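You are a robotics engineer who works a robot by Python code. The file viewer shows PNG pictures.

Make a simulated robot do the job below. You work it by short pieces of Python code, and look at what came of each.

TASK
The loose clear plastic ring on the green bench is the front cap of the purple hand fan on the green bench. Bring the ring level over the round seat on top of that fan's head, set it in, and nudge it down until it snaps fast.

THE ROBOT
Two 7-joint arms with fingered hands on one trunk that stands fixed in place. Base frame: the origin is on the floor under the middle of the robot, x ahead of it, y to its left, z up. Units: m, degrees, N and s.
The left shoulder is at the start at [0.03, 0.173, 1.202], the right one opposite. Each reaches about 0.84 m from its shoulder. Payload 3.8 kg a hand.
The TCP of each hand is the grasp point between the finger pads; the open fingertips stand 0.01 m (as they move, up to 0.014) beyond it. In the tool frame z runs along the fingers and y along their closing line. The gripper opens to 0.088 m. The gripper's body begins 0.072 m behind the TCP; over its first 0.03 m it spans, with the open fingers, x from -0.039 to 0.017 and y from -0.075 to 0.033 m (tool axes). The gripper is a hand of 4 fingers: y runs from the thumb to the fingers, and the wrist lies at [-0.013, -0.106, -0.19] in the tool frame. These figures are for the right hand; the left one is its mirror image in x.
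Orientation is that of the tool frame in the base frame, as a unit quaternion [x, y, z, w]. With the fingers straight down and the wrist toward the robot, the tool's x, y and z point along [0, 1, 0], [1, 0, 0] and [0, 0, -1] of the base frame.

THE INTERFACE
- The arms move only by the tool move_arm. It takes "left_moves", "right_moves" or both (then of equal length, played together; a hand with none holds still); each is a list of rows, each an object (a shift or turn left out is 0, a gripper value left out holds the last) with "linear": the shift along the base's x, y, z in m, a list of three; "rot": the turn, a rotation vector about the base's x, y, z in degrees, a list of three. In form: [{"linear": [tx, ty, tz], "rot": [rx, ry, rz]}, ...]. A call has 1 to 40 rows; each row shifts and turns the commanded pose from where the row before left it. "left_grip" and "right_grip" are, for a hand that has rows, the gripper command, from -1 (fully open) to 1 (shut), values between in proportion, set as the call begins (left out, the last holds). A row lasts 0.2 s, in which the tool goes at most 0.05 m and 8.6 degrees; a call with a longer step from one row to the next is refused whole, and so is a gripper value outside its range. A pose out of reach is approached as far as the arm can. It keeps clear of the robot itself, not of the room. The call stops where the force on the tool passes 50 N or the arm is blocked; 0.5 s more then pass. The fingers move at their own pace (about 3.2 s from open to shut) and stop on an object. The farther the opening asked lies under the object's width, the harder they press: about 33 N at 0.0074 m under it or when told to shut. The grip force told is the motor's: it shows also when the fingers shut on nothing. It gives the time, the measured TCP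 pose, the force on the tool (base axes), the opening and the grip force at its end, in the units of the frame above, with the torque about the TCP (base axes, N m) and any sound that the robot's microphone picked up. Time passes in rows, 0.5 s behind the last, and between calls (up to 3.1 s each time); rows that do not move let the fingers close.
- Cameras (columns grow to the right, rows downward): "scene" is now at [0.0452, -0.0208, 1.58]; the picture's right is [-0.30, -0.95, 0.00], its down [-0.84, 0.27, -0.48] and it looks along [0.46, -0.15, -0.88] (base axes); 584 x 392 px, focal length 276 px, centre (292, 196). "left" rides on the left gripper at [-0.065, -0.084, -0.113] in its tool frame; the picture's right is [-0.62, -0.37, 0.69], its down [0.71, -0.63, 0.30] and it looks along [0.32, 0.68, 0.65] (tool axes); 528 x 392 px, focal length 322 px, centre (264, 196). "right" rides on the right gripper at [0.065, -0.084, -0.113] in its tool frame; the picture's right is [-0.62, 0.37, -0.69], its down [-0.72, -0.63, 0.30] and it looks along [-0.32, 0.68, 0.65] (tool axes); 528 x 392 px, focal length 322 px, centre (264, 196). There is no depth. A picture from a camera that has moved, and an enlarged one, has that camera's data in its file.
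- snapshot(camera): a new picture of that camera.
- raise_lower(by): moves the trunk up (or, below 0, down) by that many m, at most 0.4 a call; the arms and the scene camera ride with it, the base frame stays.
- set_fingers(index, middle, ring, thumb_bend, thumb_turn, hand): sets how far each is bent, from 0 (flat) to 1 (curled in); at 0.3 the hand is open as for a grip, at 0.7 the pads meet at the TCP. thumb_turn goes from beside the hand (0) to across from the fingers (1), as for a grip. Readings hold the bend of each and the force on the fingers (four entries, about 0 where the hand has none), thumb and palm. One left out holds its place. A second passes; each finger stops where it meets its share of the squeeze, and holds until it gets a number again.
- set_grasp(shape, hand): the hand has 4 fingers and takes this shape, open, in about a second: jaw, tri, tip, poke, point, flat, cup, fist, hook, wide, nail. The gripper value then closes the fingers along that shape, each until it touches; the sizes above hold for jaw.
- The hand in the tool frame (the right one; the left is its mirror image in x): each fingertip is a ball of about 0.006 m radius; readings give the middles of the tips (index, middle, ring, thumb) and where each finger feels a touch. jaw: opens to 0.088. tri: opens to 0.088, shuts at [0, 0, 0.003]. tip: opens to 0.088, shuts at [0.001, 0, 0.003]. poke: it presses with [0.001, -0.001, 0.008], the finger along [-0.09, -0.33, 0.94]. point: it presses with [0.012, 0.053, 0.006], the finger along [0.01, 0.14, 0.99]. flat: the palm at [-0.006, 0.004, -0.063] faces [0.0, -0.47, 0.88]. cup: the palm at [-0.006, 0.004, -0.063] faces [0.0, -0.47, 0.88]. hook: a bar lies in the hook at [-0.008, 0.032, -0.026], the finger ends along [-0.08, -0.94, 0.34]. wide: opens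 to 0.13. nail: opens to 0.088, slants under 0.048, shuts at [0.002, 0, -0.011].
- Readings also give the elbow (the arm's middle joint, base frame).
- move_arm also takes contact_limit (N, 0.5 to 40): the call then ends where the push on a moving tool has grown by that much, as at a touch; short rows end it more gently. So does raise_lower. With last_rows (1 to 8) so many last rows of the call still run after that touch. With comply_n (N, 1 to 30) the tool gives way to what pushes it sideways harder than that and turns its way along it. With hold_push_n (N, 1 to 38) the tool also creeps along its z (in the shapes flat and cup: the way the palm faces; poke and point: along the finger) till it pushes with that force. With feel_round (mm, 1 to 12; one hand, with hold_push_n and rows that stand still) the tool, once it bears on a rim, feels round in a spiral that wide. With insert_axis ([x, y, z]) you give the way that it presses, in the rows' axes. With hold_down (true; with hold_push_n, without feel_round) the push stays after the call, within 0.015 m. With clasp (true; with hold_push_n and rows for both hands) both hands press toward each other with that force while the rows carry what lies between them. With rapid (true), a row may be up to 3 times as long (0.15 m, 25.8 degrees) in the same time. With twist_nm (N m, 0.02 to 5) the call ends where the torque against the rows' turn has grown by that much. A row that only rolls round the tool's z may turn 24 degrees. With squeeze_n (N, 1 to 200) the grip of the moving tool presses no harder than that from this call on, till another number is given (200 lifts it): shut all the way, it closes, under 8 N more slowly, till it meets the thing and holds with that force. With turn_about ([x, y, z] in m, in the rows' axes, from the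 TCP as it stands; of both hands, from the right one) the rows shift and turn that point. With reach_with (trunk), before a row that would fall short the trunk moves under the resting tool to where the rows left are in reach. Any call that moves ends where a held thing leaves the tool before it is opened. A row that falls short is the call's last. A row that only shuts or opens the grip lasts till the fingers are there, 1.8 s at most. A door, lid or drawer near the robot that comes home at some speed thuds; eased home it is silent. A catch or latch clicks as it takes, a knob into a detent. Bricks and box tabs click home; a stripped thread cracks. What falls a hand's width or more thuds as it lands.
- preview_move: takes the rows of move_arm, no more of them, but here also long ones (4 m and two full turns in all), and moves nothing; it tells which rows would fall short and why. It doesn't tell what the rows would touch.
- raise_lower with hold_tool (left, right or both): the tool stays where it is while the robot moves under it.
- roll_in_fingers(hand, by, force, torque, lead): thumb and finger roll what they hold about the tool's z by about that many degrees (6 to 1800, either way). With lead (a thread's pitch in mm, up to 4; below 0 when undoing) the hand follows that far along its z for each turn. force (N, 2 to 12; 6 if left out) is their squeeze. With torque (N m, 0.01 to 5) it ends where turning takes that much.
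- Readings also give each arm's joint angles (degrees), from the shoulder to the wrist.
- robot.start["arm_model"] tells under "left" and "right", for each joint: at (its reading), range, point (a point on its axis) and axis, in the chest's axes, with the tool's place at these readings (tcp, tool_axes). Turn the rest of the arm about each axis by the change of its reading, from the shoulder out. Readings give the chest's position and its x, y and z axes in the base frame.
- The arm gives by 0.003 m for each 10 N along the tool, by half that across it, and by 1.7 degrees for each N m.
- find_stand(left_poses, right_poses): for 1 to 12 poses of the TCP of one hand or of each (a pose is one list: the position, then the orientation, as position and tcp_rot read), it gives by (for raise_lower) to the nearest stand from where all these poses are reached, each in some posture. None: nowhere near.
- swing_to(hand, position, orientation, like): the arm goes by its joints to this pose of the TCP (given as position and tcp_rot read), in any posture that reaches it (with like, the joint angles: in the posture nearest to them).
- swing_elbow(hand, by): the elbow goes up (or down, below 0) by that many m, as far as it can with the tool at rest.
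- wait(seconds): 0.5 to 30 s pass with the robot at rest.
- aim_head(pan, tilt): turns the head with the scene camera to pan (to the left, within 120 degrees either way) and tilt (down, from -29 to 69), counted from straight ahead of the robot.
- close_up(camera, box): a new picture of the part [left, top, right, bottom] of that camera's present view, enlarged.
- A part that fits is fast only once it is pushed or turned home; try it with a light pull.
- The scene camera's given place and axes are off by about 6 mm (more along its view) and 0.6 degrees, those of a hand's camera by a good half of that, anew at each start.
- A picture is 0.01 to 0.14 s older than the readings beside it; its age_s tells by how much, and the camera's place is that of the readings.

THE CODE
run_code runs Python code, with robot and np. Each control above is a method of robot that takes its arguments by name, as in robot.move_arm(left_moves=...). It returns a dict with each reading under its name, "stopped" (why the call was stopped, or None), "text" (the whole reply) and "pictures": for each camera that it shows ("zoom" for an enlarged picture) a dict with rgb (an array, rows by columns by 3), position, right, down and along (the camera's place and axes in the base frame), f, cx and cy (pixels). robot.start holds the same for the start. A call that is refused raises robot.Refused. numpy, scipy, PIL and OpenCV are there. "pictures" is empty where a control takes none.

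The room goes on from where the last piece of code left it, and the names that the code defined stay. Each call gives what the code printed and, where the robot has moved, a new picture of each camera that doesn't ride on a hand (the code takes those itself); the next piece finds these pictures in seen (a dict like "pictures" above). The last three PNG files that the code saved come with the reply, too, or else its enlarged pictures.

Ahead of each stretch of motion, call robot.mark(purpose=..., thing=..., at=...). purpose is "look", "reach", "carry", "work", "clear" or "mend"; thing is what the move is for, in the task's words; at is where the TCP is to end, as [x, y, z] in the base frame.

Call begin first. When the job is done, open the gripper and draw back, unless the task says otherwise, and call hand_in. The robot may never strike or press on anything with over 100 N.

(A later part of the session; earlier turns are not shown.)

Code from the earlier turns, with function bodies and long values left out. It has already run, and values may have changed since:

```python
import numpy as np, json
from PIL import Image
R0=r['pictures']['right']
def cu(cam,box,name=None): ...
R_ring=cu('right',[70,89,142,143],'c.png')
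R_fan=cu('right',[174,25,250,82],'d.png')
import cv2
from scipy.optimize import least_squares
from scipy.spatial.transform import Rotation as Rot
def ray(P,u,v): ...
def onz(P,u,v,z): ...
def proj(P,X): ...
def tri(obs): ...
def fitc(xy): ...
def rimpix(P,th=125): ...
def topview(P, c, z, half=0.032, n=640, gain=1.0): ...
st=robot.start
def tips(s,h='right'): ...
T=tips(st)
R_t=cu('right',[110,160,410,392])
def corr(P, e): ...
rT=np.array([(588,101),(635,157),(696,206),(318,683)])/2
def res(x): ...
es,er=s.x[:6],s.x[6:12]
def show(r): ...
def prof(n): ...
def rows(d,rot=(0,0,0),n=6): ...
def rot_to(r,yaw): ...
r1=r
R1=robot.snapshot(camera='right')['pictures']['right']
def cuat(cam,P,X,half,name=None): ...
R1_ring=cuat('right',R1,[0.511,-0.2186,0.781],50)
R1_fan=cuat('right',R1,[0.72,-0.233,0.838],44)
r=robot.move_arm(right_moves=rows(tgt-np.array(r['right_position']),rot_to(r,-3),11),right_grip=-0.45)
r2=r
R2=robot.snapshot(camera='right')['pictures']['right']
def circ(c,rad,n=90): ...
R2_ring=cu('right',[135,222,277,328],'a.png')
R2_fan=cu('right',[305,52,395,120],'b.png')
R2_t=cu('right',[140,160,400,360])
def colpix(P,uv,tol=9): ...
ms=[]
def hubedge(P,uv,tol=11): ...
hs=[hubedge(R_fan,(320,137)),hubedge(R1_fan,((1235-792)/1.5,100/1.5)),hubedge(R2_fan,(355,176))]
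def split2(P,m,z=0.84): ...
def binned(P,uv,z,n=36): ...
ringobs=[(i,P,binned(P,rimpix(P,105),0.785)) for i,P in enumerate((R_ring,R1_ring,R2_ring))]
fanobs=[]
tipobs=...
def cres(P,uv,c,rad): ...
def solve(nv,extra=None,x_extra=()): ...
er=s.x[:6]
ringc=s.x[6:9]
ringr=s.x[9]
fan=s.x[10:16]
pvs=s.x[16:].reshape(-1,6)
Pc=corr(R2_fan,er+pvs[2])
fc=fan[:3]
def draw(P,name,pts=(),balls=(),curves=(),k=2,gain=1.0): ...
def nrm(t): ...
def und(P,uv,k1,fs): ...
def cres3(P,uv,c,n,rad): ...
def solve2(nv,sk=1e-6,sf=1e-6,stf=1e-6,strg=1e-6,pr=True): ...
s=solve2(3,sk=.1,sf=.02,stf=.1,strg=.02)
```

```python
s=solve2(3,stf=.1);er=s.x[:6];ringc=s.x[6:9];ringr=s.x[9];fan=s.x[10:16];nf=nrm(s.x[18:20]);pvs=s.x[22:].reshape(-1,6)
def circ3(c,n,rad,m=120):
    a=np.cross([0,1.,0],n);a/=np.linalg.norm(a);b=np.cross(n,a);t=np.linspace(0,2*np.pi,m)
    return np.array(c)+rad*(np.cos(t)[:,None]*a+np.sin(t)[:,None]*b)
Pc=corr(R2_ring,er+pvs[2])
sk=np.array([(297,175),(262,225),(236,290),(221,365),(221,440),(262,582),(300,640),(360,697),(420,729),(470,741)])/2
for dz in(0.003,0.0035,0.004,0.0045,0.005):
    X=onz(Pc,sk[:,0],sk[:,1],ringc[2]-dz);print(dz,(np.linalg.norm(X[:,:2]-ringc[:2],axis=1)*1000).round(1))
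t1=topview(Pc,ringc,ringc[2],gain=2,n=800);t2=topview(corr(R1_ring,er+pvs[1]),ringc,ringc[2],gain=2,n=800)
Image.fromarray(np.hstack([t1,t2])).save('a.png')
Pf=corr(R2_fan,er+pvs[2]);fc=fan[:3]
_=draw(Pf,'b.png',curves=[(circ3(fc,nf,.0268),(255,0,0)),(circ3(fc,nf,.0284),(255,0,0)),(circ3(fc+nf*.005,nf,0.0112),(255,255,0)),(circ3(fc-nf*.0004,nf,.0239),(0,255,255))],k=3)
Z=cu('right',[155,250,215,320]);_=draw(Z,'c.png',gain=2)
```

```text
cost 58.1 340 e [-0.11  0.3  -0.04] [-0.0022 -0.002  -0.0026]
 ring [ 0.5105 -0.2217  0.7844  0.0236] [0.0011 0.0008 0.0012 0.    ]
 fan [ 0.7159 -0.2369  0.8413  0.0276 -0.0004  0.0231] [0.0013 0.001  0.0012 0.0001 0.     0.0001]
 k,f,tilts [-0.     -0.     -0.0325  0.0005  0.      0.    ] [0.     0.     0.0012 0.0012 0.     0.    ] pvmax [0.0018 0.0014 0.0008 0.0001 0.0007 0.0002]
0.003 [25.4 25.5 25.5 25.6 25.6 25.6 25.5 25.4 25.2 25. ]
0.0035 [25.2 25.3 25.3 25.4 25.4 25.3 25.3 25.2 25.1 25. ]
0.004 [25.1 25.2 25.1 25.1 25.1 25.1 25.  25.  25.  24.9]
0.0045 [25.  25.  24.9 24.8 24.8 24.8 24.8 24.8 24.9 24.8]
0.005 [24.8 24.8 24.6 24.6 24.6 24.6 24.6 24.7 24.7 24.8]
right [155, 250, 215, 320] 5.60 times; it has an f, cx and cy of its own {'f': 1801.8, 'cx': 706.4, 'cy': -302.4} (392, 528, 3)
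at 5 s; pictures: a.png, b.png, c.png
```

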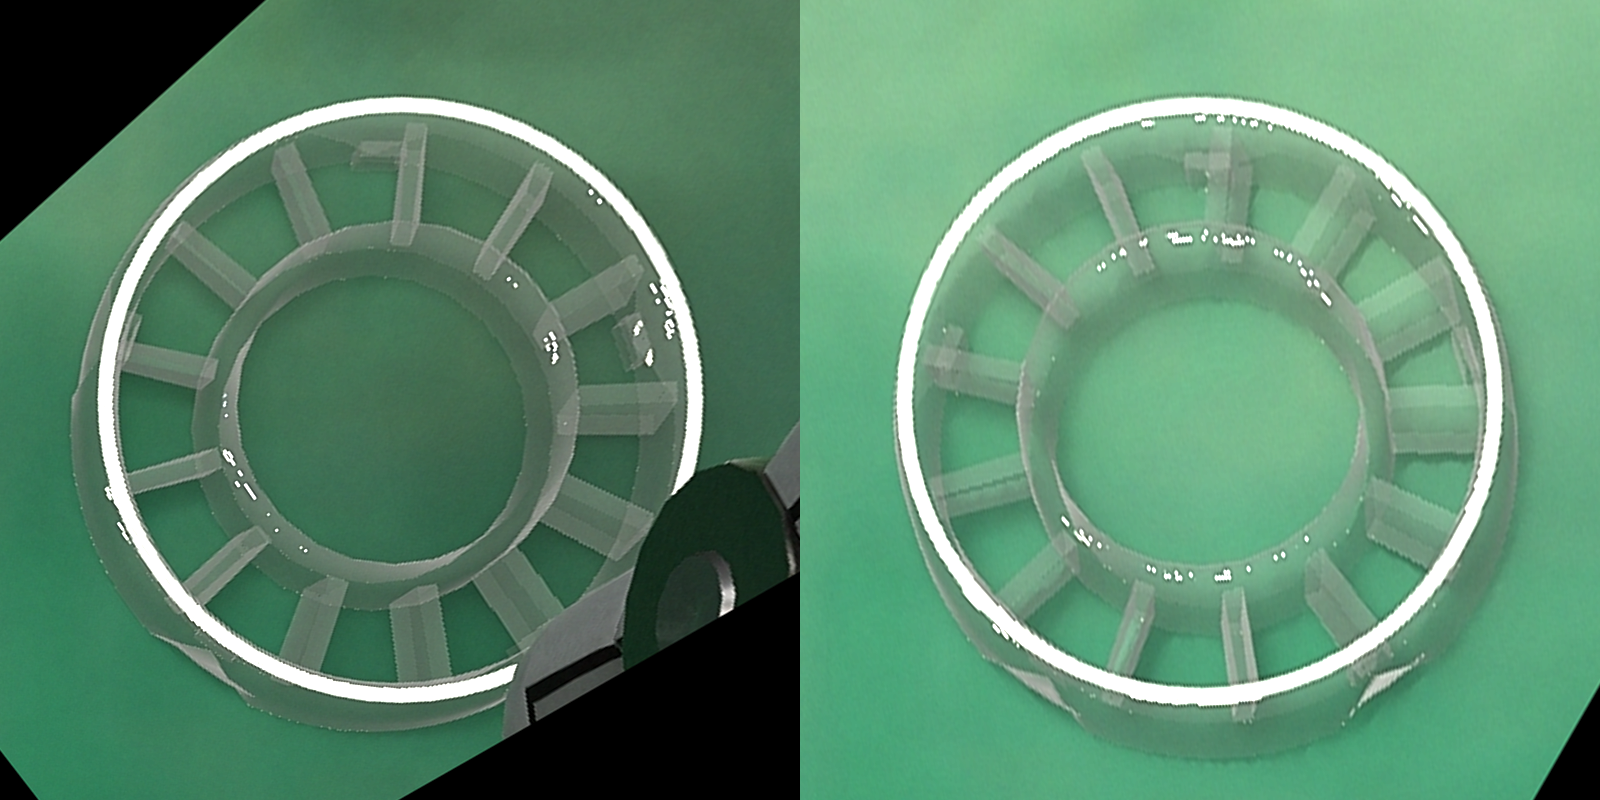

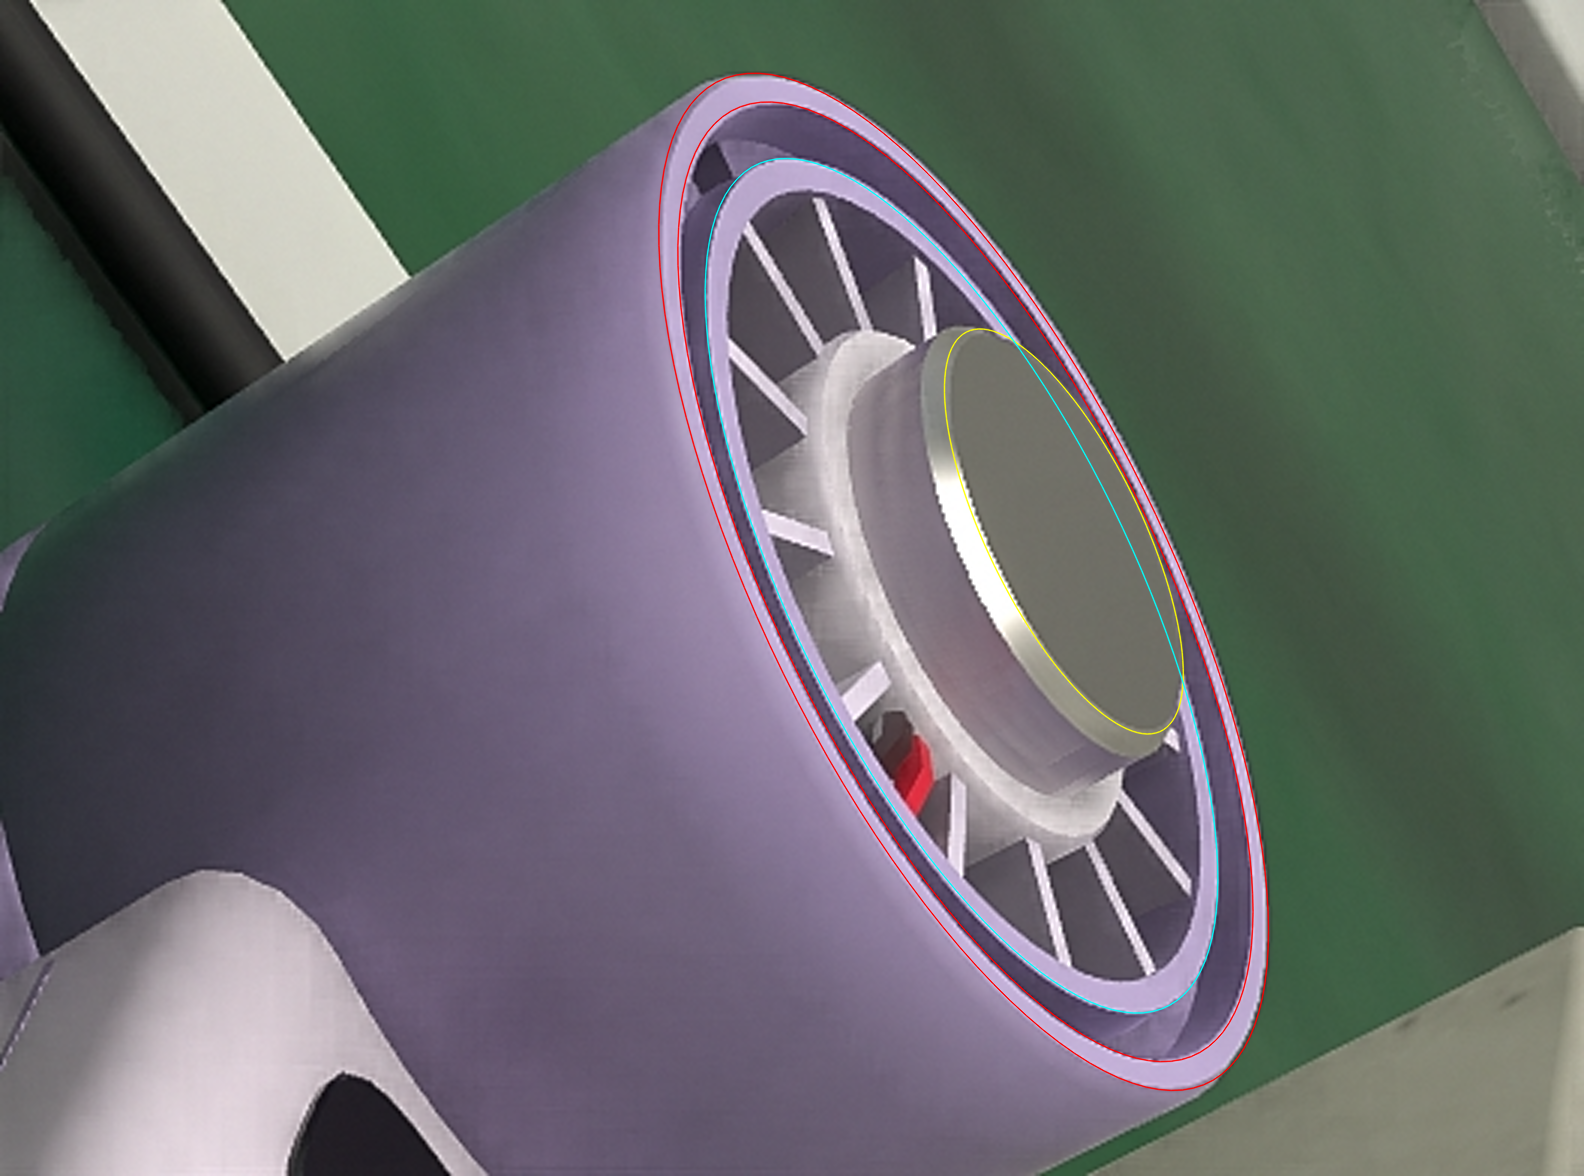

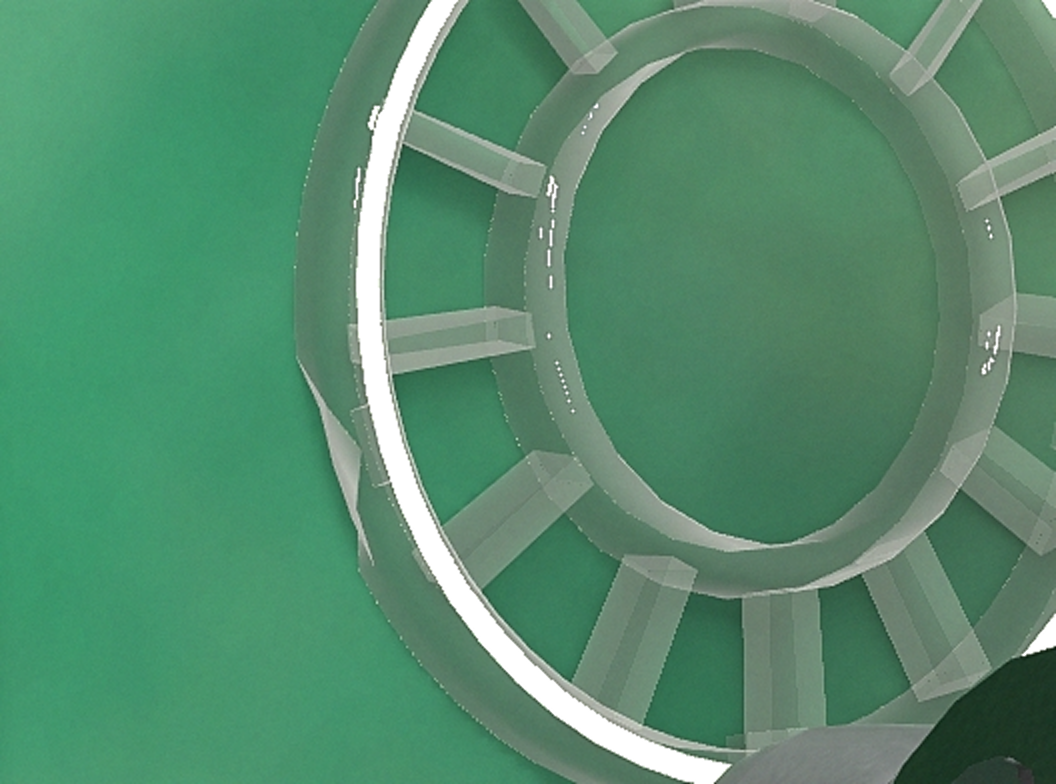

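```python
robot.mark(purpose='reach',thing='clear plastic ring',at=[0.5111,-0.2214,0.789])
d=np.array([0.5111,-0.2214,0.7925])-np.array(r['right_position'])
mv=rows(d,(0,0,0),6)+[{'linear':[0,0,-0.0007]}]*10
r=robot.move_arm(right_moves=mv,right_grip=-0.31,contact_limit=2.0);show(r)
r3=r
R3=robot.snapshot(camera='right')['pictures']['right']
R3_ring=cu('right',[150,180,370,345])
_=draw(corr(R3_ring,er),'a.png',balls=tips(r)[[0,1,3]],curves=[(circ(ringc,ringr),(255,0,0))],gain=1.8)
print(tips(r)-ringc)
```

```text
stopped: stopped in row 12 (right hand): the force on the tool changed by as much as was asked; the commanded pose now lies on the row's line, as far along as the tool got
time_s: 8.6
left_position: [0.5901, 0.0258, 1.1026]
right_position: [0.5124, -0.2224, 0.7897]
right_tcp_rot: [0.723, 0.691, -0.001, 0.0]
right_force: [-0.1, 0.3, 1.6]
right_ft_torque: [-0.01, -0.03, 0.03]
right_width: 0.061
right_grip_force: 0.0
right_shape: tri
right_bend: [0.44, 0.44, 0.95, 0.41, 0.99]
right_finger forces: [0.0, 1.1, 0.0, 0.0, 0.0, 0.0]
right_fingertips: [[0.0068, 0.0352, 0.0026], [-0.007, 0.0335, 0.0029], [-0.0217, -0.0056, -0.0457], [0.0005, -0.0361, 0.0031]]
right_touch: [-, [-0.0104, 0.035, 0.01], -, -]
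right_joint angles: [18.6, 53.2, 4.2, 112.4, 19.7, -29.0, -42.5]
right_elbow: [0.2953, -0.3142, 1.246]
right joints allow a turn about the tool's z of: [340.0, -200.0]
trunk travel left (down, up): [-0.129, 0.461]
chest position: [0.0008, -0.0014, 1.1223]
chest axes: [[1.0, 0.0, -0.0002], [0.0, 1.0, 0.0], [0.0002, 0.0, 1.0]]
head pan, tilt: [-17.7, 61.2]
stopped in row 12 (right hand): the force on the tool changed by as much as was asked; the commanded pose now lies on the row's line, as far along as the tool got
right [150, 180, 370, 345] 2.38 times; it has an f, cx and cy of its own {'f': 764.4, 'cx': 273.5, 'cy': 38.0} (392, 528, 3)
[[ 0.03740179  0.00453661  0.00259923]
 [ 0.03507882 -0.00917276  0.00232153]
 [-0.00457584 -0.02202168  0.05099671]
 [-0.03411086  0.00146795  0.00220686]]
at 9 s; pictures: scene, a.png
```

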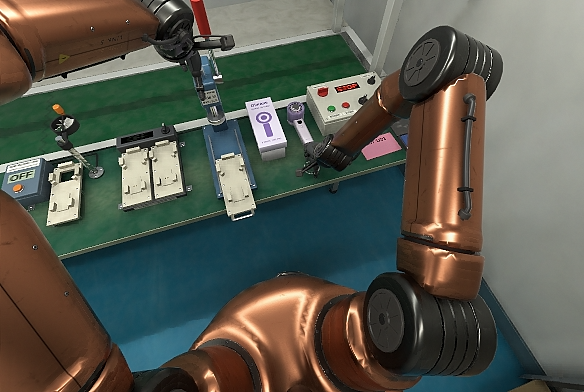

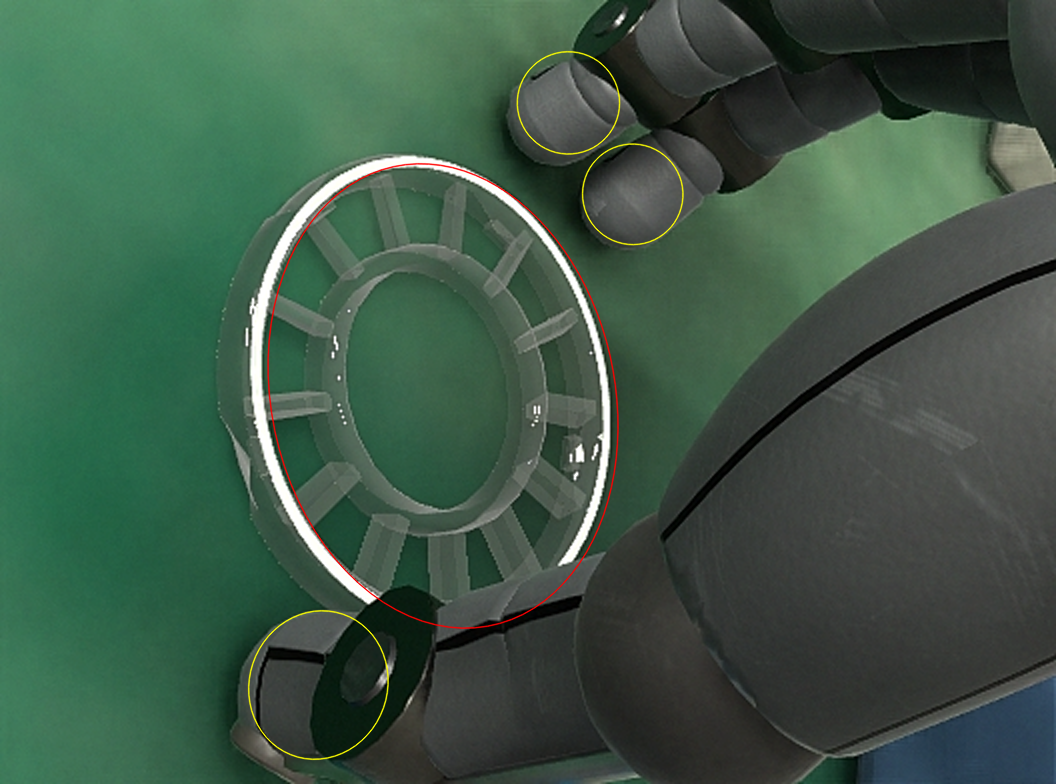

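```python
R3_ring=cu('right',[185,195,345,315])
ringobs.append((3,R3_ring,binned(R3_ring,rimpix(R3_ring,105),0.785)))
s=solve2(4,stf=.1);er=s.x[:6];ringc=s.x[6:9];ringr=s.x[9];fan=s.x[10:16];nf=nrm(s.x[18:20]);pvs=s.x[22:].reshape(-1,6);print(pvs.round(4))
def totool(r,X):return Rot.from_quat(r['right_tcp_rot']).inv().apply(np.asarray(X)-np.array(r['right_position']))
print('ring in tool',totool(r,ringc))
def fitring(P,c0,th=105,uv=None):
    Pc=corr(P,er)
    if uv is None: uv=binned(Pc,rimpix(P,th),c0[2])
    s=least_squares(lambda x:cres3(Pc,uv,x[:3],nrm(x[3:5]),ringr)/5e-5,np.r_[c0,0,0],x_scale=1e-3,loss='soft_l1')
    return s.x[:3],nrm(s.x[3:5]),np.std(s.fun)*5e-5,len(uv)
c,n,e_,k=fitring(R3_ring,ringc);print(c,n,e_,k,totool(r,c))
for rr,P in((st,R0),(r1,R1),(r2,R2),(r3,R3)):print(totool(rr,P['position']).round(4))
```

```text
right [185, 195, 345, 315] 3.27 times; it has an f, cx and cy of its own {'f': 1051.1, 'cx': 260.7, 'cy': 3.3} (392, 528, 3)
cost 61.6 376 e [-0.08  0.28 -0.07] [-0.0021 -0.0019 -0.0026]
 ring [ 0.5107 -0.2215  0.7837  0.0237] [0.0011 0.0008 0.0011 0.    ]
 fan [ 0.7166 -0.2365  0.8406  0.0277 -0.0004  0.0232] [0.0012 0.0009 0.0012 0.0001 0.     0.    ]
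 k,f,tilts [-0.     -0.     -0.0322  0.0003  0.      0.    ] [0.     0.     0.0011 0.0011 0.     0.    ] pvmax [0.0017 0.0013 0.0009 0.0006 0.0007 0.0002]
[[-0.0015  0.0013 -0.0003  0.0001  0.0007  0.0002]
 [ 0.0017 -0.0012 -0.0007 -0.0001 -0.0006 -0.0002]
 [-0.0003 -0.0005  0.0009 -0.0006 -0.0002  0.0002]
 [ 0.      0.0007 -0.      0.0005  0.     -0.0002]]
ring in tool [ 0.00084559 -0.00173806  0.00599285]
[ 0.51070314 -0.22117233  0.78303388] [0.00010977 0.00050339 0.99999987] 2.0261159887630663e-05 30 [ 0.00115929 -0.00174145  0.00666686]
[ 0.0654 -0.0833 -0.1128]
[ 0.0655 -0.0838 -0.1125]
[ 0.0645 -0.0843 -0.1127]
[ 0.0659 -0.0851 -0.1127]
at 9 s; pictures: 043_zoom.png
```

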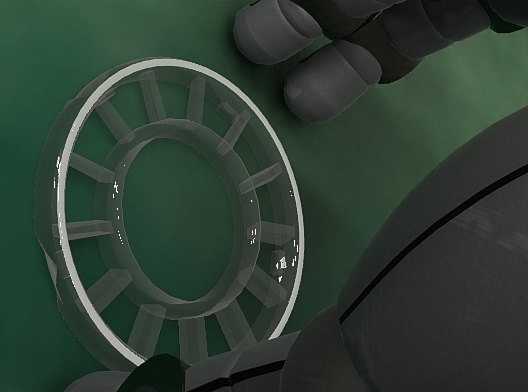

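```python
robot.mark(purpose='reach',thing='clear plastic ring',at=[0.5113,-0.2214,0.7895])
r=robot.move_arm(right_moves=[{'linear':[0,0,0]}]*4,right_grip=1,squeeze_n=6,hold_push_n=2);show(r)
r4=r
R4_ring=cu('right',[185,195,345,315])
CAMT=np.array([0.065,-0.084,-0.113])
def camB(P):
    B=np.stack([P['right'],P['down'],P['along']],1);U,_,Vt=np.linalg.svd(B);return U@Vt
BT=Rot.concatenate([Rot.from_quat(rr['right_tcp_rot']).inv()*Rot.from_matrix(camB(P)) for rr,P in((st,R0),(r1,R1),(r2,R2),(r3,R3))]).mean()
def campose(P):
    Rt=Rot.from_matrix(camB(P))*BT.inv();return P['position']-Rt.apply(CAMT),Rt
def ring_in_tool(P,c0,th=105):
    c,n,e_,k=fitring(P,c0,th);p_,Rt=campose(P)
    print('tcp(cam)',p_.round(4),'ring',c.round(4),n.round(4),'tool',Rt.inv().apply(c-p_).round(4),Rt.inv().apply(n).round(4),round(e_*1e3,3),k)
    return c,n,Rt.inv().apply(c-p_),Rt.inv().apply(n)
_=ring_in_tool(R3_ring,ringc);_=ring_in_tool(R4_ring,ringc)
Z=cu('right',[150,180,370,345]);_=draw(corr(Z,er),'a.png',balls=tips(r)[[0,1,3]],gain=1.8)
```

```text
stopped: None
time_s: 11.1
left_position: [0.59, 0.0259, 1.1027]
right_position: [0.5122, -0.2215, 0.7926]
right_tcp_rot: [0.723, 0.691, -0.001, -0.001]
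right_force: [0.5, -0.7, 4.3]
right_mean force: [-0.21, -0.13, 3.05]
right_ft_torque: [0.03, 0.08, -0.01]
right_width: 0.0361
right_grip_force: 6.0
right_shape: tri
right_bend: [0.55, 0.56, 1.0, 0.5, 1.0]
right_finger forces: [1.3, 1.9, 0.0, 0.0, 4.4, 0.0]
right_fingertips: [[0.007, 0.0219, 0.0029], [-0.0073, 0.0222, 0.0032], [-0.0212, -0.0049, -0.0531], [0.0, -0.0264, 0.0021]]
right_touch: [[0.007, 0.0211, 0.0077], [-0.0053, 0.0204, 0.0097], -, [-0.0005, -0.0259, 0.0074]]
right_joint angles: [18.4, 52.9, 4.0, 112.3, 20.1, -28.6, -42.7]
right_elbow: [0.296, -0.3118, 1.2511]
right joints allow a turn about the tool's z of: [340.0, -200.0]
trunk travel left (down, up): [-0.129, 0.461]
chest position: [0.0006, -0.0013, 1.1223]
chest axes: [[1.0, 0.0, 0.0], [0.0, 1.0, -0.0001], [0.0, 0.0001, 1.0]]
head pan, tilt: [-17.7, 61.2]
right [185, 195, 345, 315] 3.27 times; it has an f, cx and cy of its own {'f': 1051.1, 'cx': 260.7, 'cy': 3.3} (392, 528, 3)
tcp(cam) [ 0.5112 -0.2215  0.7893] ring [ 0.5107 -0.2212  0.783 ] [0.0001 0.0005 1.    ] tool [ 0.0003 -0.0005  0.0063] [ 0.0004 -0.0012 -1.    ] 0.02 30
tcp(cam) [ 0.5129 -0.2226  0.7921] ring [ 0.5103 -0.2218  0.7838] [-0.0002  0.0008  1.    ] tool [ 0.0007 -0.0026  0.0084] [-0.0003 -0.0029 -1.    ] 0.023 16
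right [150, 180, 370, 345] 2.38 times; it has an f, cx and cy of its own {'f': 764.4, 'cx': 273.5, 'cy': 38.0} (392, 528, 3)
at 11 s; pictures: scene, a.png
```

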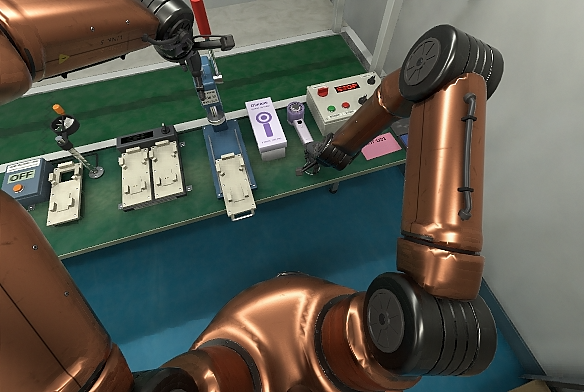

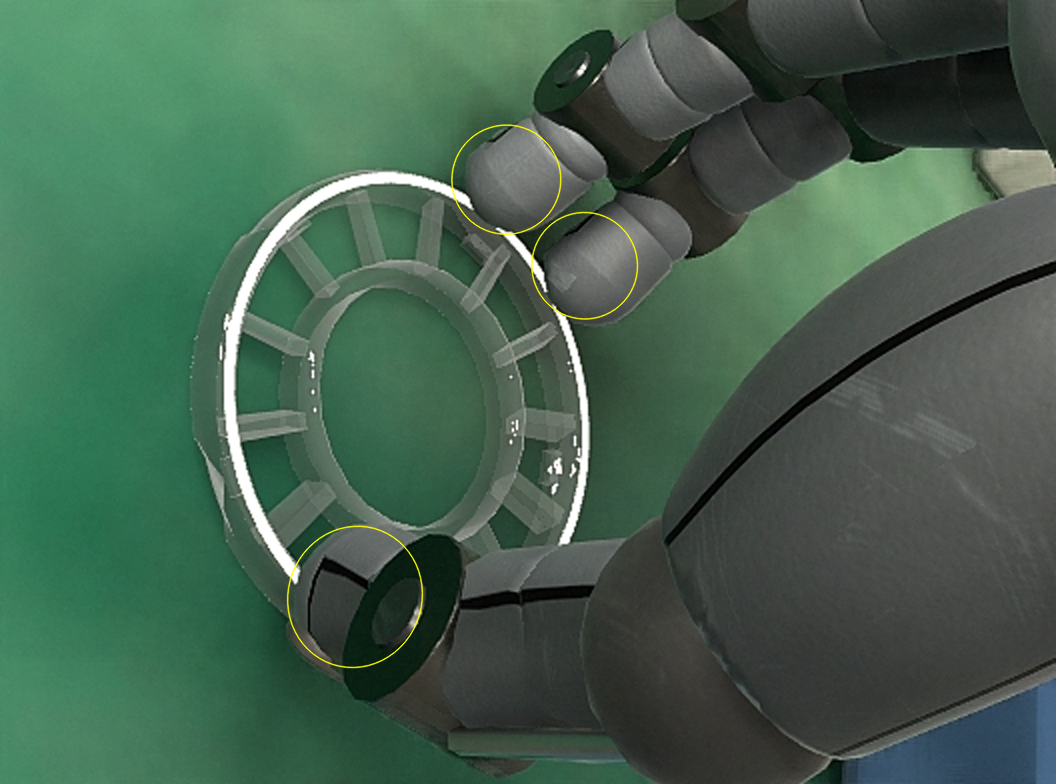

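```python
def tipsc(P,r):
    p_,Rt=campose(P);return Rt.apply(np.array(r['right_fingertips']))+p_
z=robot.snapshot(camera='right');print(z['text'],[k for k in z])
Z=cu('right',[230,195,318,260]);_=draw(corr(Z,er),'a.png',balls=tipsc(Z,r)[[0,1]],gain=2.2)
Z=cu('right',[185,275,273,340]);_=draw(corr(Z,er),'b.png',balls=tipsc(Z,r)[[3]],gain=2.2)
Z=cu('scene',[280,140,350,187]);_=draw(corr(Z,es),'c.png',gain=1.8)
```

```text
taken ['stopped', 'text', 'taken', 'pictures']
right [230, 195, 318, 260] 6.00 times; it has an f, cx and cy of its own {'f': 1930.5, 'cx': 204.0, 'cy': 7.0} (392, 528, 3)
right [185, 275, 273, 340] 6.00 times; it has an f, cx and cy of its own {'f': 1930.5, 'cx': 474.0, 'cy': -473.0} (392, 528, 3)
scene [280, 140, 350, 187] 8.34 times; it has an f, cx and cy of its own {'f': 2301.6, 'cx': 100.2, 'cy': 467.1} (392, 584, 3)
at 11 s; pictures: a.png, b.png, c.png
```

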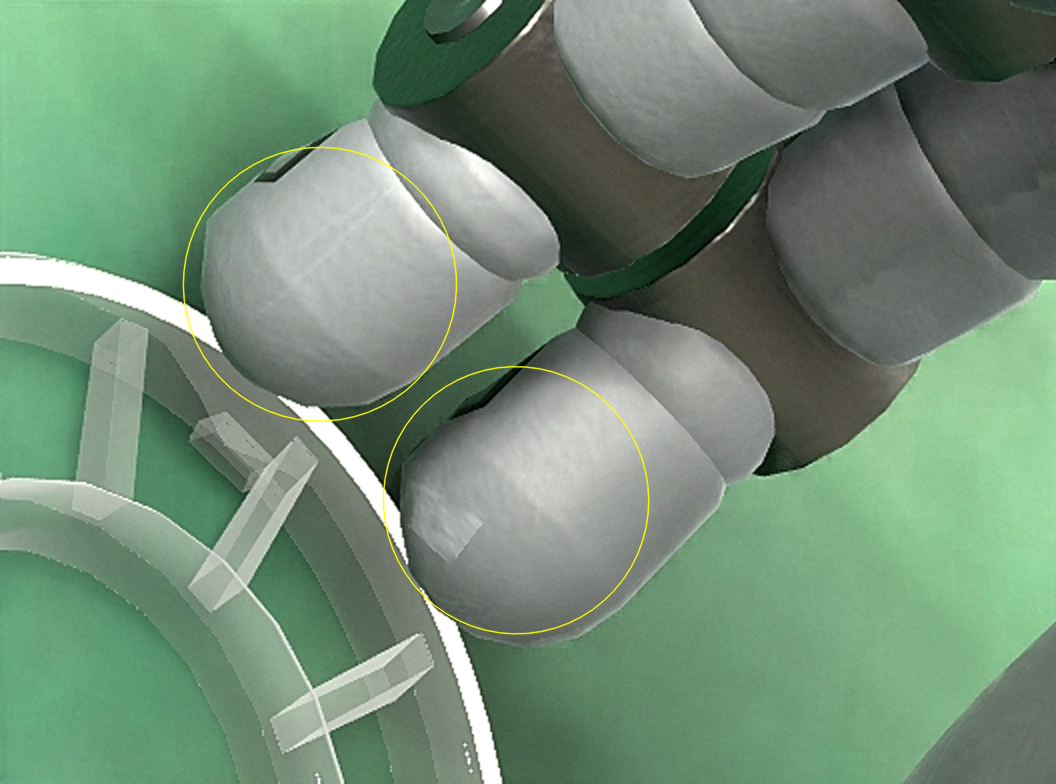

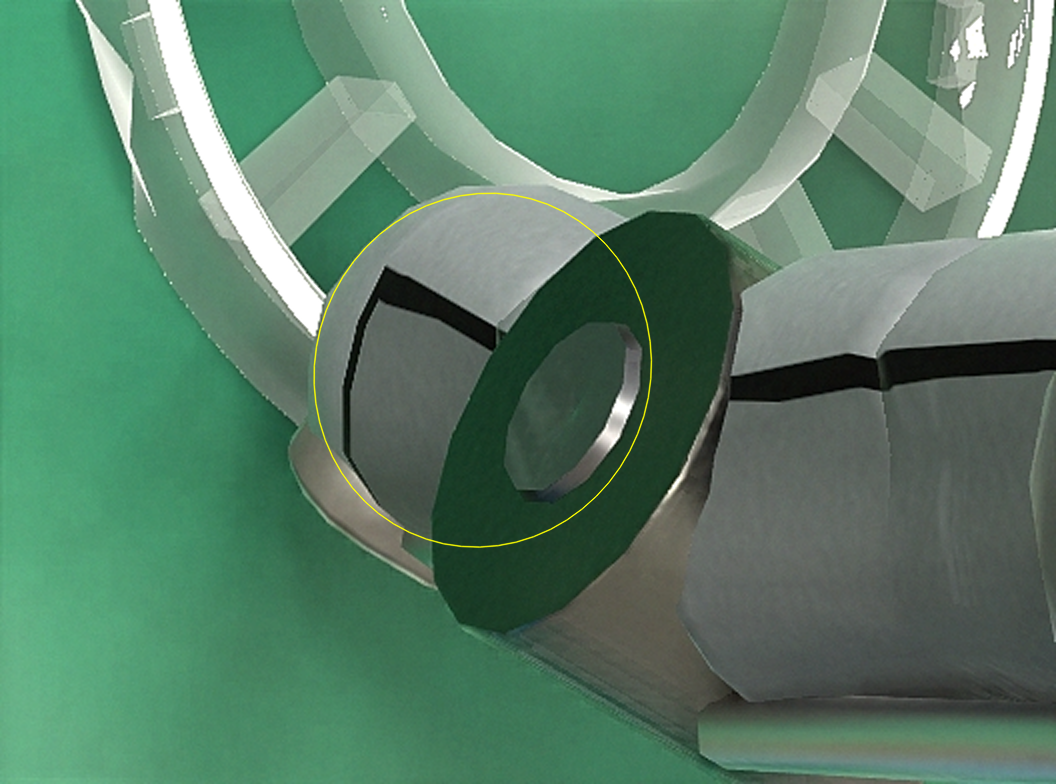

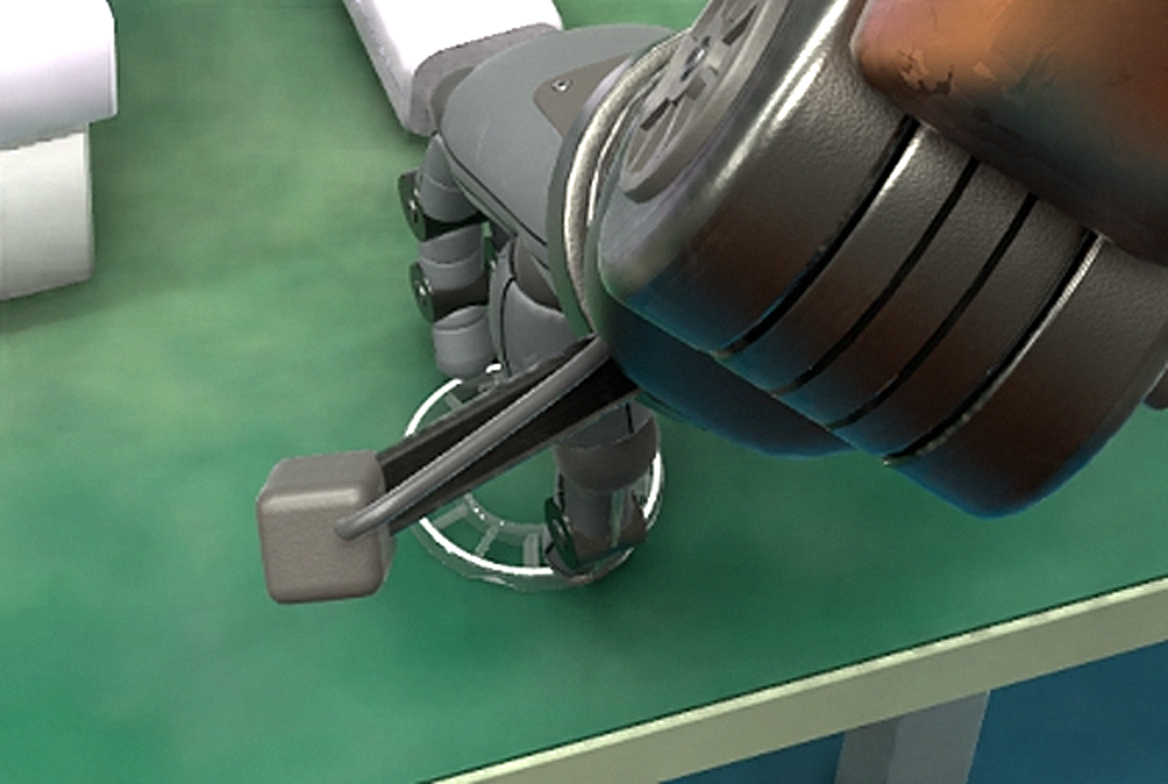

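```python
def tool_onx(P,u,v,x):
    p_,Rt=campose(P);Pc=corr(P,er);o=Rt.inv().apply(Pc['position']-p_);d=Rt.inv().apply(ray(Pc,u,v));return o+d*(x-o[0])/d[0]
Zb=cu('right',[185,275,273,340]);Za=cu('right',[150,180,370,345])
for x in(0.003,0.004,0.005,0.0065,0.0075):
    print(x,'nail corner',tool_onx(Zb,292/2,455/2,x).round(4),'nail root',tool_onx(Zb,432/2,585/2,x).round(4),'joint',tool_onx(Zb,572/2,410/2,x).round(4),'idx joint',tool_onx(Za,572/2,68/2,x+0.007).round(4))
print('r3');Z3=dict(Za);Z3.update({k:R3[k] for k in('position','right','down','along')})
for x in(0.003,0.004,0.005,0.0065,0.0075):
    print(x,'nail corner',tool_onx(Z3,232/2,740/2,x).round(4),'nail root',tool_onx(Z3,290/2,783/2,x).round(4),'joint',tool_onx(Z3,370/2,672/2,x).round(4),'idx joint',tool_onx(Z3,613/2,18/2,x+0.007).round(4))
print('open')
for x in(0.003,0.004,0.005,0.0065,0.0075):
    print(x,'nail corner',tool_onx(R_t,268/2,733/2,x).round(4),'nail root',tool_onx(R_t,332/2,752/2,x).round(4),'joint',tool_onx(R_t,392/2,586/2,x).round(4),'idx joint',tool_onx(R_t,615/2,63/2,x+0.005).round(4))
Image.fromarray(np.clip(R2_t['rgb'][270:392,100:264].astype(float)*2.3,0,255).astype(np.uint8)).resize((984,732),Image.BICUBIC).save('a.png')
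```

```text
right [185, 275, 273, 340] 6.00 times; it has an f, cx and cy of its own {'f': 1930.5, 'cx': 474.0, 'cy': -473.0} (392, 528, 3)
right [150, 180, 370, 345] 2.38 times; it has an f, cx and cy of its own {'f': 764.4, 'cx': 273.5, 'cy': 38.0} (392, 528, 3)
0.003 nail corner [ 0.003  -0.0317  0.006 ] nail root [ 0.003  -0.0374 -0.0064] joint [ 0.003  -0.0312 -0.0093] idx joint [ 0.01    0.0365 -0.0018]
0.004 nail corner [ 0.004  -0.0325  0.0042] nail root [ 0.004  -0.0381 -0.008 ] joint [ 0.004  -0.032  -0.0109] idx joint [ 0.011   0.0344 -0.0037]
0.005 nail corner [ 0.005  -0.0333  0.0024] nail root [ 0.005  -0.0389 -0.0097] joint [ 0.005  -0.0328 -0.0125] idx joint [ 0.012   0.0324 -0.0056]
0.0065 nail corner [ 0.0065 -0.0346 -0.0004] nail root [ 0.0065 -0.04   -0.0121] joint [ 0.0065 -0.0341 -0.0149] idx joint [ 0.0135  0.0292 -0.0085]
0.0075 nail corner [ 0.0075 -0.0354 -0.0022] nail root [ 0.0075 -0.0407 -0.0138] joint [ 0.0075 -0.0349 -0.0165] idx joint [ 0.0145  0.0272 -0.0104]
r3
0.003 nail corner [ 0.003  -0.0422  0.0053] nail root [ 0.003  -0.0461 -0.0062] joint [ 0.003  -0.0367 -0.0094] idx joint [ 0.01    0.0445 -0.0046]
0.004 nail corner [ 0.004  -0.0429  0.0035] nail root [ 0.004  -0.0467 -0.0078] joint [ 0.004  -0.0374 -0.011 ] idx joint [ 0.011   0.0423 -0.0064]
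0.005 nail corner [ 0.005  -0.0435  0.0017] nail root [ 0.005  -0.0473 -0.0095] joint [ 0.005  -0.0381 -0.0126] idx joint [ 0.012   0.0401 -0.0083]
0.0065 nail corner [ 0.0065 -0.0445 -0.0011] nail root [ 0.0065 -0.0482 -0.0119] joint [ 0.0065 -0.0393 -0.015 ] idx joint [ 0.0135  0.0367 -0.0111]
0.0075 nail corner [ 0.0075 -0.0452 -0.0029] nail root [ 0.0075 -0.0488 -0.0136] joint [ 0.0075 -0.04   -0.0166] idx joint [ 0.0145  0.0345 -0.013 ]
open
0.003 nail corner [ 0.003  -0.0581  0.0002] nail root [ 0.003  -0.0591 -0.0125] joint [ 0.003  -0.0416 -0.0088] idx joint [ 0.008   0.0509 -0.0061]
0.004 nail corner [ 0.004  -0.0585 -0.0015] nail root [ 0.004  -0.0595 -0.014 ] joint [ 0.004  -0.0423 -0.0104] idx joint [ 0.009   0.0487 -0.0079]
0.005 nail corner [ 0.005  -0.0589 -0.0032] nail root [ 0.005  -0.0599 -0.0156] joint [ 0.005  -0.0429 -0.012 ] idx joint [ 0.01    0.0464 -0.0096]
0.0065 nail corner [ 0.0065 -0.0596 -0.0059] nail root [ 0.0065 -0.0605 -0.0179] joint [ 0.0065 -0.0439 -0.0144] idx joint [ 0.0115  0.043  -0.0123]
0.0075 nail corner [ 0.0075 -0.06   -0.0076] nail root [ 0.0075 -0.0609 -0.0194] joint [ 0.0075 -0.0446 -0.016 ] idx joint [ 0.0125  0.0408 -0.0141]
at 11 s; pictures: a.png
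```

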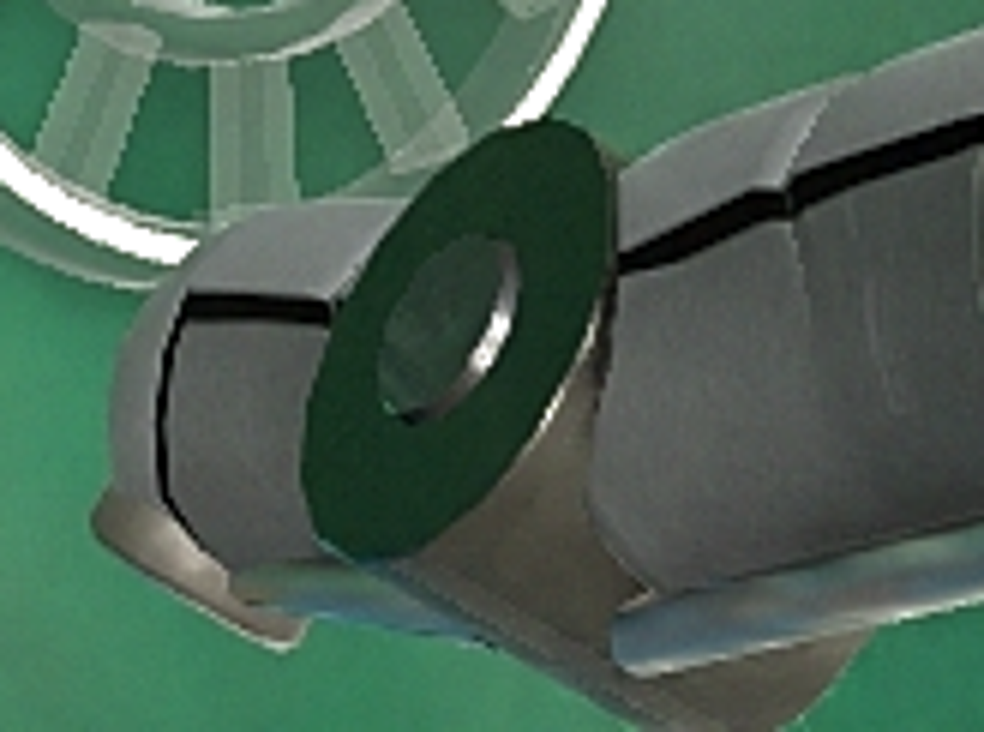

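```python
robot.mark(purpose='mend',thing='clear plastic ring',at=[0.5118,-0.2215,0.789])
r=robot.move_arm(right_moves=[{'linear':[0,0,0.002]},{'linear':[0,0,0]}],right_grip=-0.22)
def brief(r):
    print('t',r['time_s'],'stopped',r['stopped'])
    for k in r:
        if k.startswith('right_') and k[6:] not in('joint angles','elbow','shape') or 'sound' in k or 'hear' in k: print('  ',k[6:],r[k])
    for l in r['text'].split('\n'):
        if not l.startswith(('left','right','chest','trunk','head','time')):print('  >>',l)
brief(r)
P=cu('right',[175,190,345,318]);c,n,ct,nt=ring_in_tool(P,ringc)
```

```text
t 12.0 stopped None
   position [0.5109, -0.2223, 0.7921]
   tcp_rot [0.723, 0.691, -0.001, -0.002]
   force [-0.2, -0.4, 0.0]
   ft_torque [-0.01, 0.04, -0.04]
   width 0.0573
   grip_force 0.0
   bend [0.45, 0.46, 0.95, 0.44, 0.99]
   finger forces [0.0, 0.0, 0.0, 0.1, 0.0, 0.0]
   fingertips [[0.0074, 0.0349, 0.0038], [-0.0067, 0.0336, 0.0028], [-0.0212, -0.0064, -0.0455], [0.0004, -0.0359, 0.0029]]
right [175, 190, 345, 318] 3.06 times; it has an f, cx and cy of its own {'f': 985.4, 'cx': 276.2, 'cy': 18.4} (392, 528, 3)
tcp(cam) [ 0.5117 -0.2213  0.7917] ring [ 0.5099 -0.2185  0.7858] [-0.0512  0.0243  0.9984] tool [ 0.0028 -0.0019  0.0059] [ 0.0219 -0.0546 -0.9983] 0.025 32
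at 12 s; pictures: scene, 055_zoom.png
```

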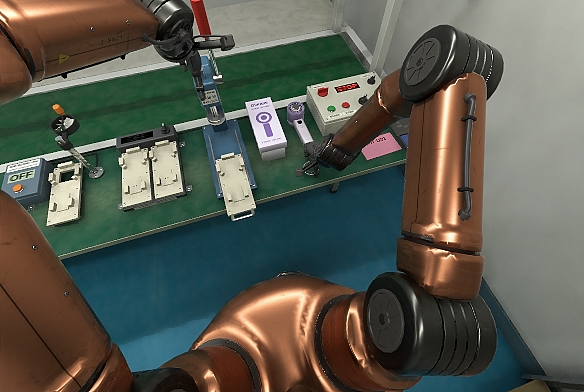

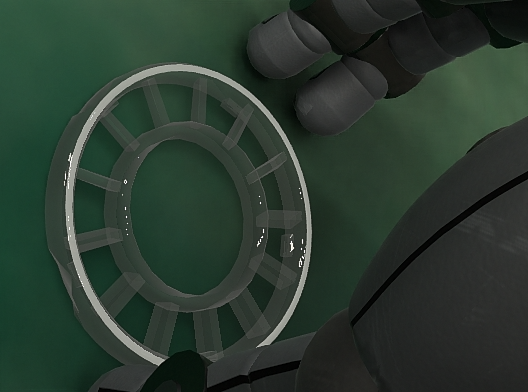

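```python
P5=P
P=cu('right',[175,190,345,318]);c,n,ct,nt=ring_in_tool(P,ringc)
_=draw(corr(P,er),'a.png',balls=tipsc(P,r)[[0,1,3]],curves=[(circ3(c,n,ringr),(255,0,0))],gain=1.8)
```

```text
right [175, 190, 345, 318] 3.06 times; it has an f, cx and cy of its own {'f': 985.4, 'cx': 276.2, 'cy': 18.4} (392, 528, 3)
tcp(cam) [ 0.5117 -0.2213  0.7917] ring [ 0.5099 -0.2185  0.7858] [-0.0512  0.0246  0.9984] tool [ 0.0028 -0.0019  0.0059] [ 0.0222 -0.0547 -0.9983] 0.027 32
at 12 s; pictures: a.png
```

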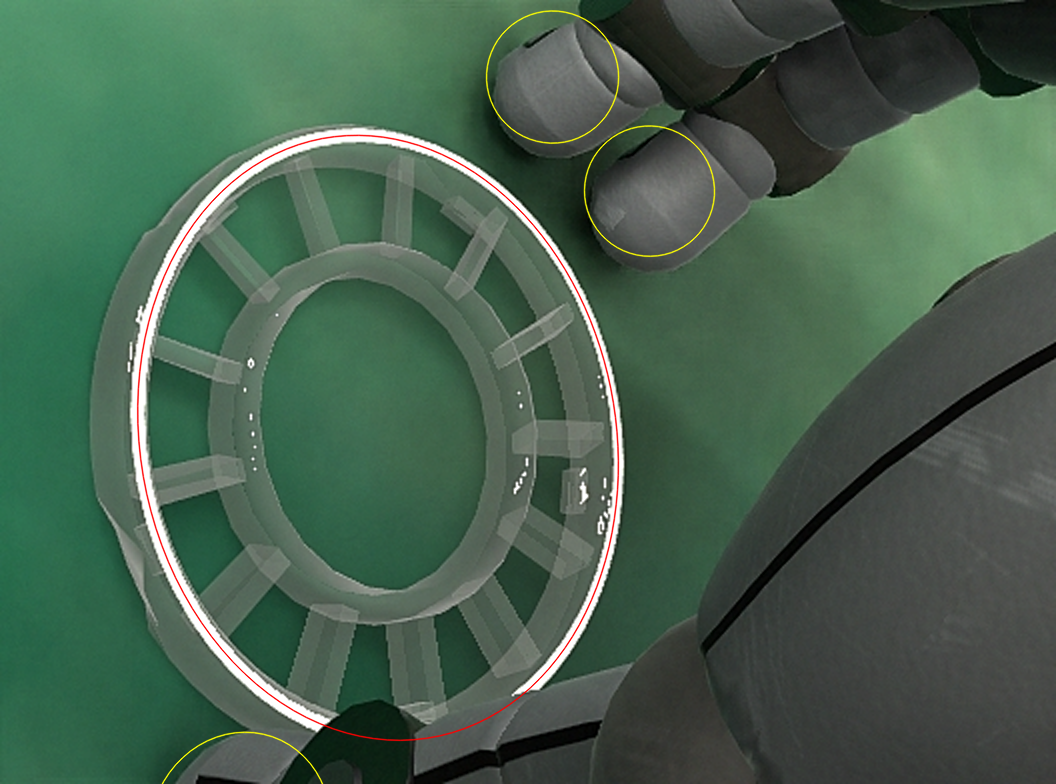

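```python
r=robot.wait(seconds=0.5);brief(r)
P=cu('right',[175,190,345,318]);c,n,ct,nt=ring_in_tool(P,ringc)
_=draw(corr(P,er),'a.png',balls=tipsc(P,r)[[0,1,3]],curves=[(circ3(c,n,ringr),(255,0,0))],gain=1.8)
Z=cu('scene',[280,140,350,187]);_=draw(corr(Z,es),'c.png',gain=1.8)
```

```text
t 12.6 stopped None
   position [0.5113, -0.2222, 0.7922]
   tcp_rot [0.723, 0.691, -0.001, -0.001]
   force [-0.3, 0.4, 0.7]
   mean force [0.25, 0.06, 0.29]
   ft_torque [0.0, -0.02, -0.02]
   width 0.0557
   grip_force 0.1
   bend [0.45, 0.46, 0.95, 0.44, 0.99]
   finger forces [0.0, 0.0, 0.1, 0.1, 0.0, 0.0]
   fingertips [[0.007, 0.0332, 0.0038], [-0.0067, 0.0336, 0.0028], [-0.0212, -0.0064, -0.0455], [0.0004, -0.0343, 0.003]]
right [175, 190, 345, 318] 3.06 times; it has an f, cx and cy of its own {'f': 985.4, 'cx': 276.2, 'cy': 18.4} (392, 528, 3)
tcp(cam) [ 0.5119 -0.2212  0.7919] ring [ 0.5101 -0.2185  0.7844] [0.0003 0.0007 1.    ] tool [ 0.0026 -0.0019  0.0074] [ 0.0009 -0.0012 -1.    ] 0.021 30
scene [280, 140, 350, 187] 8.34 times; it has an f, cx and cy of its own {'f': 2301.6, 'cx': 100.2, 'cy': 467.1} (392, 584, 3)
at 13 s; pictures: scene, a.png, c.png
```

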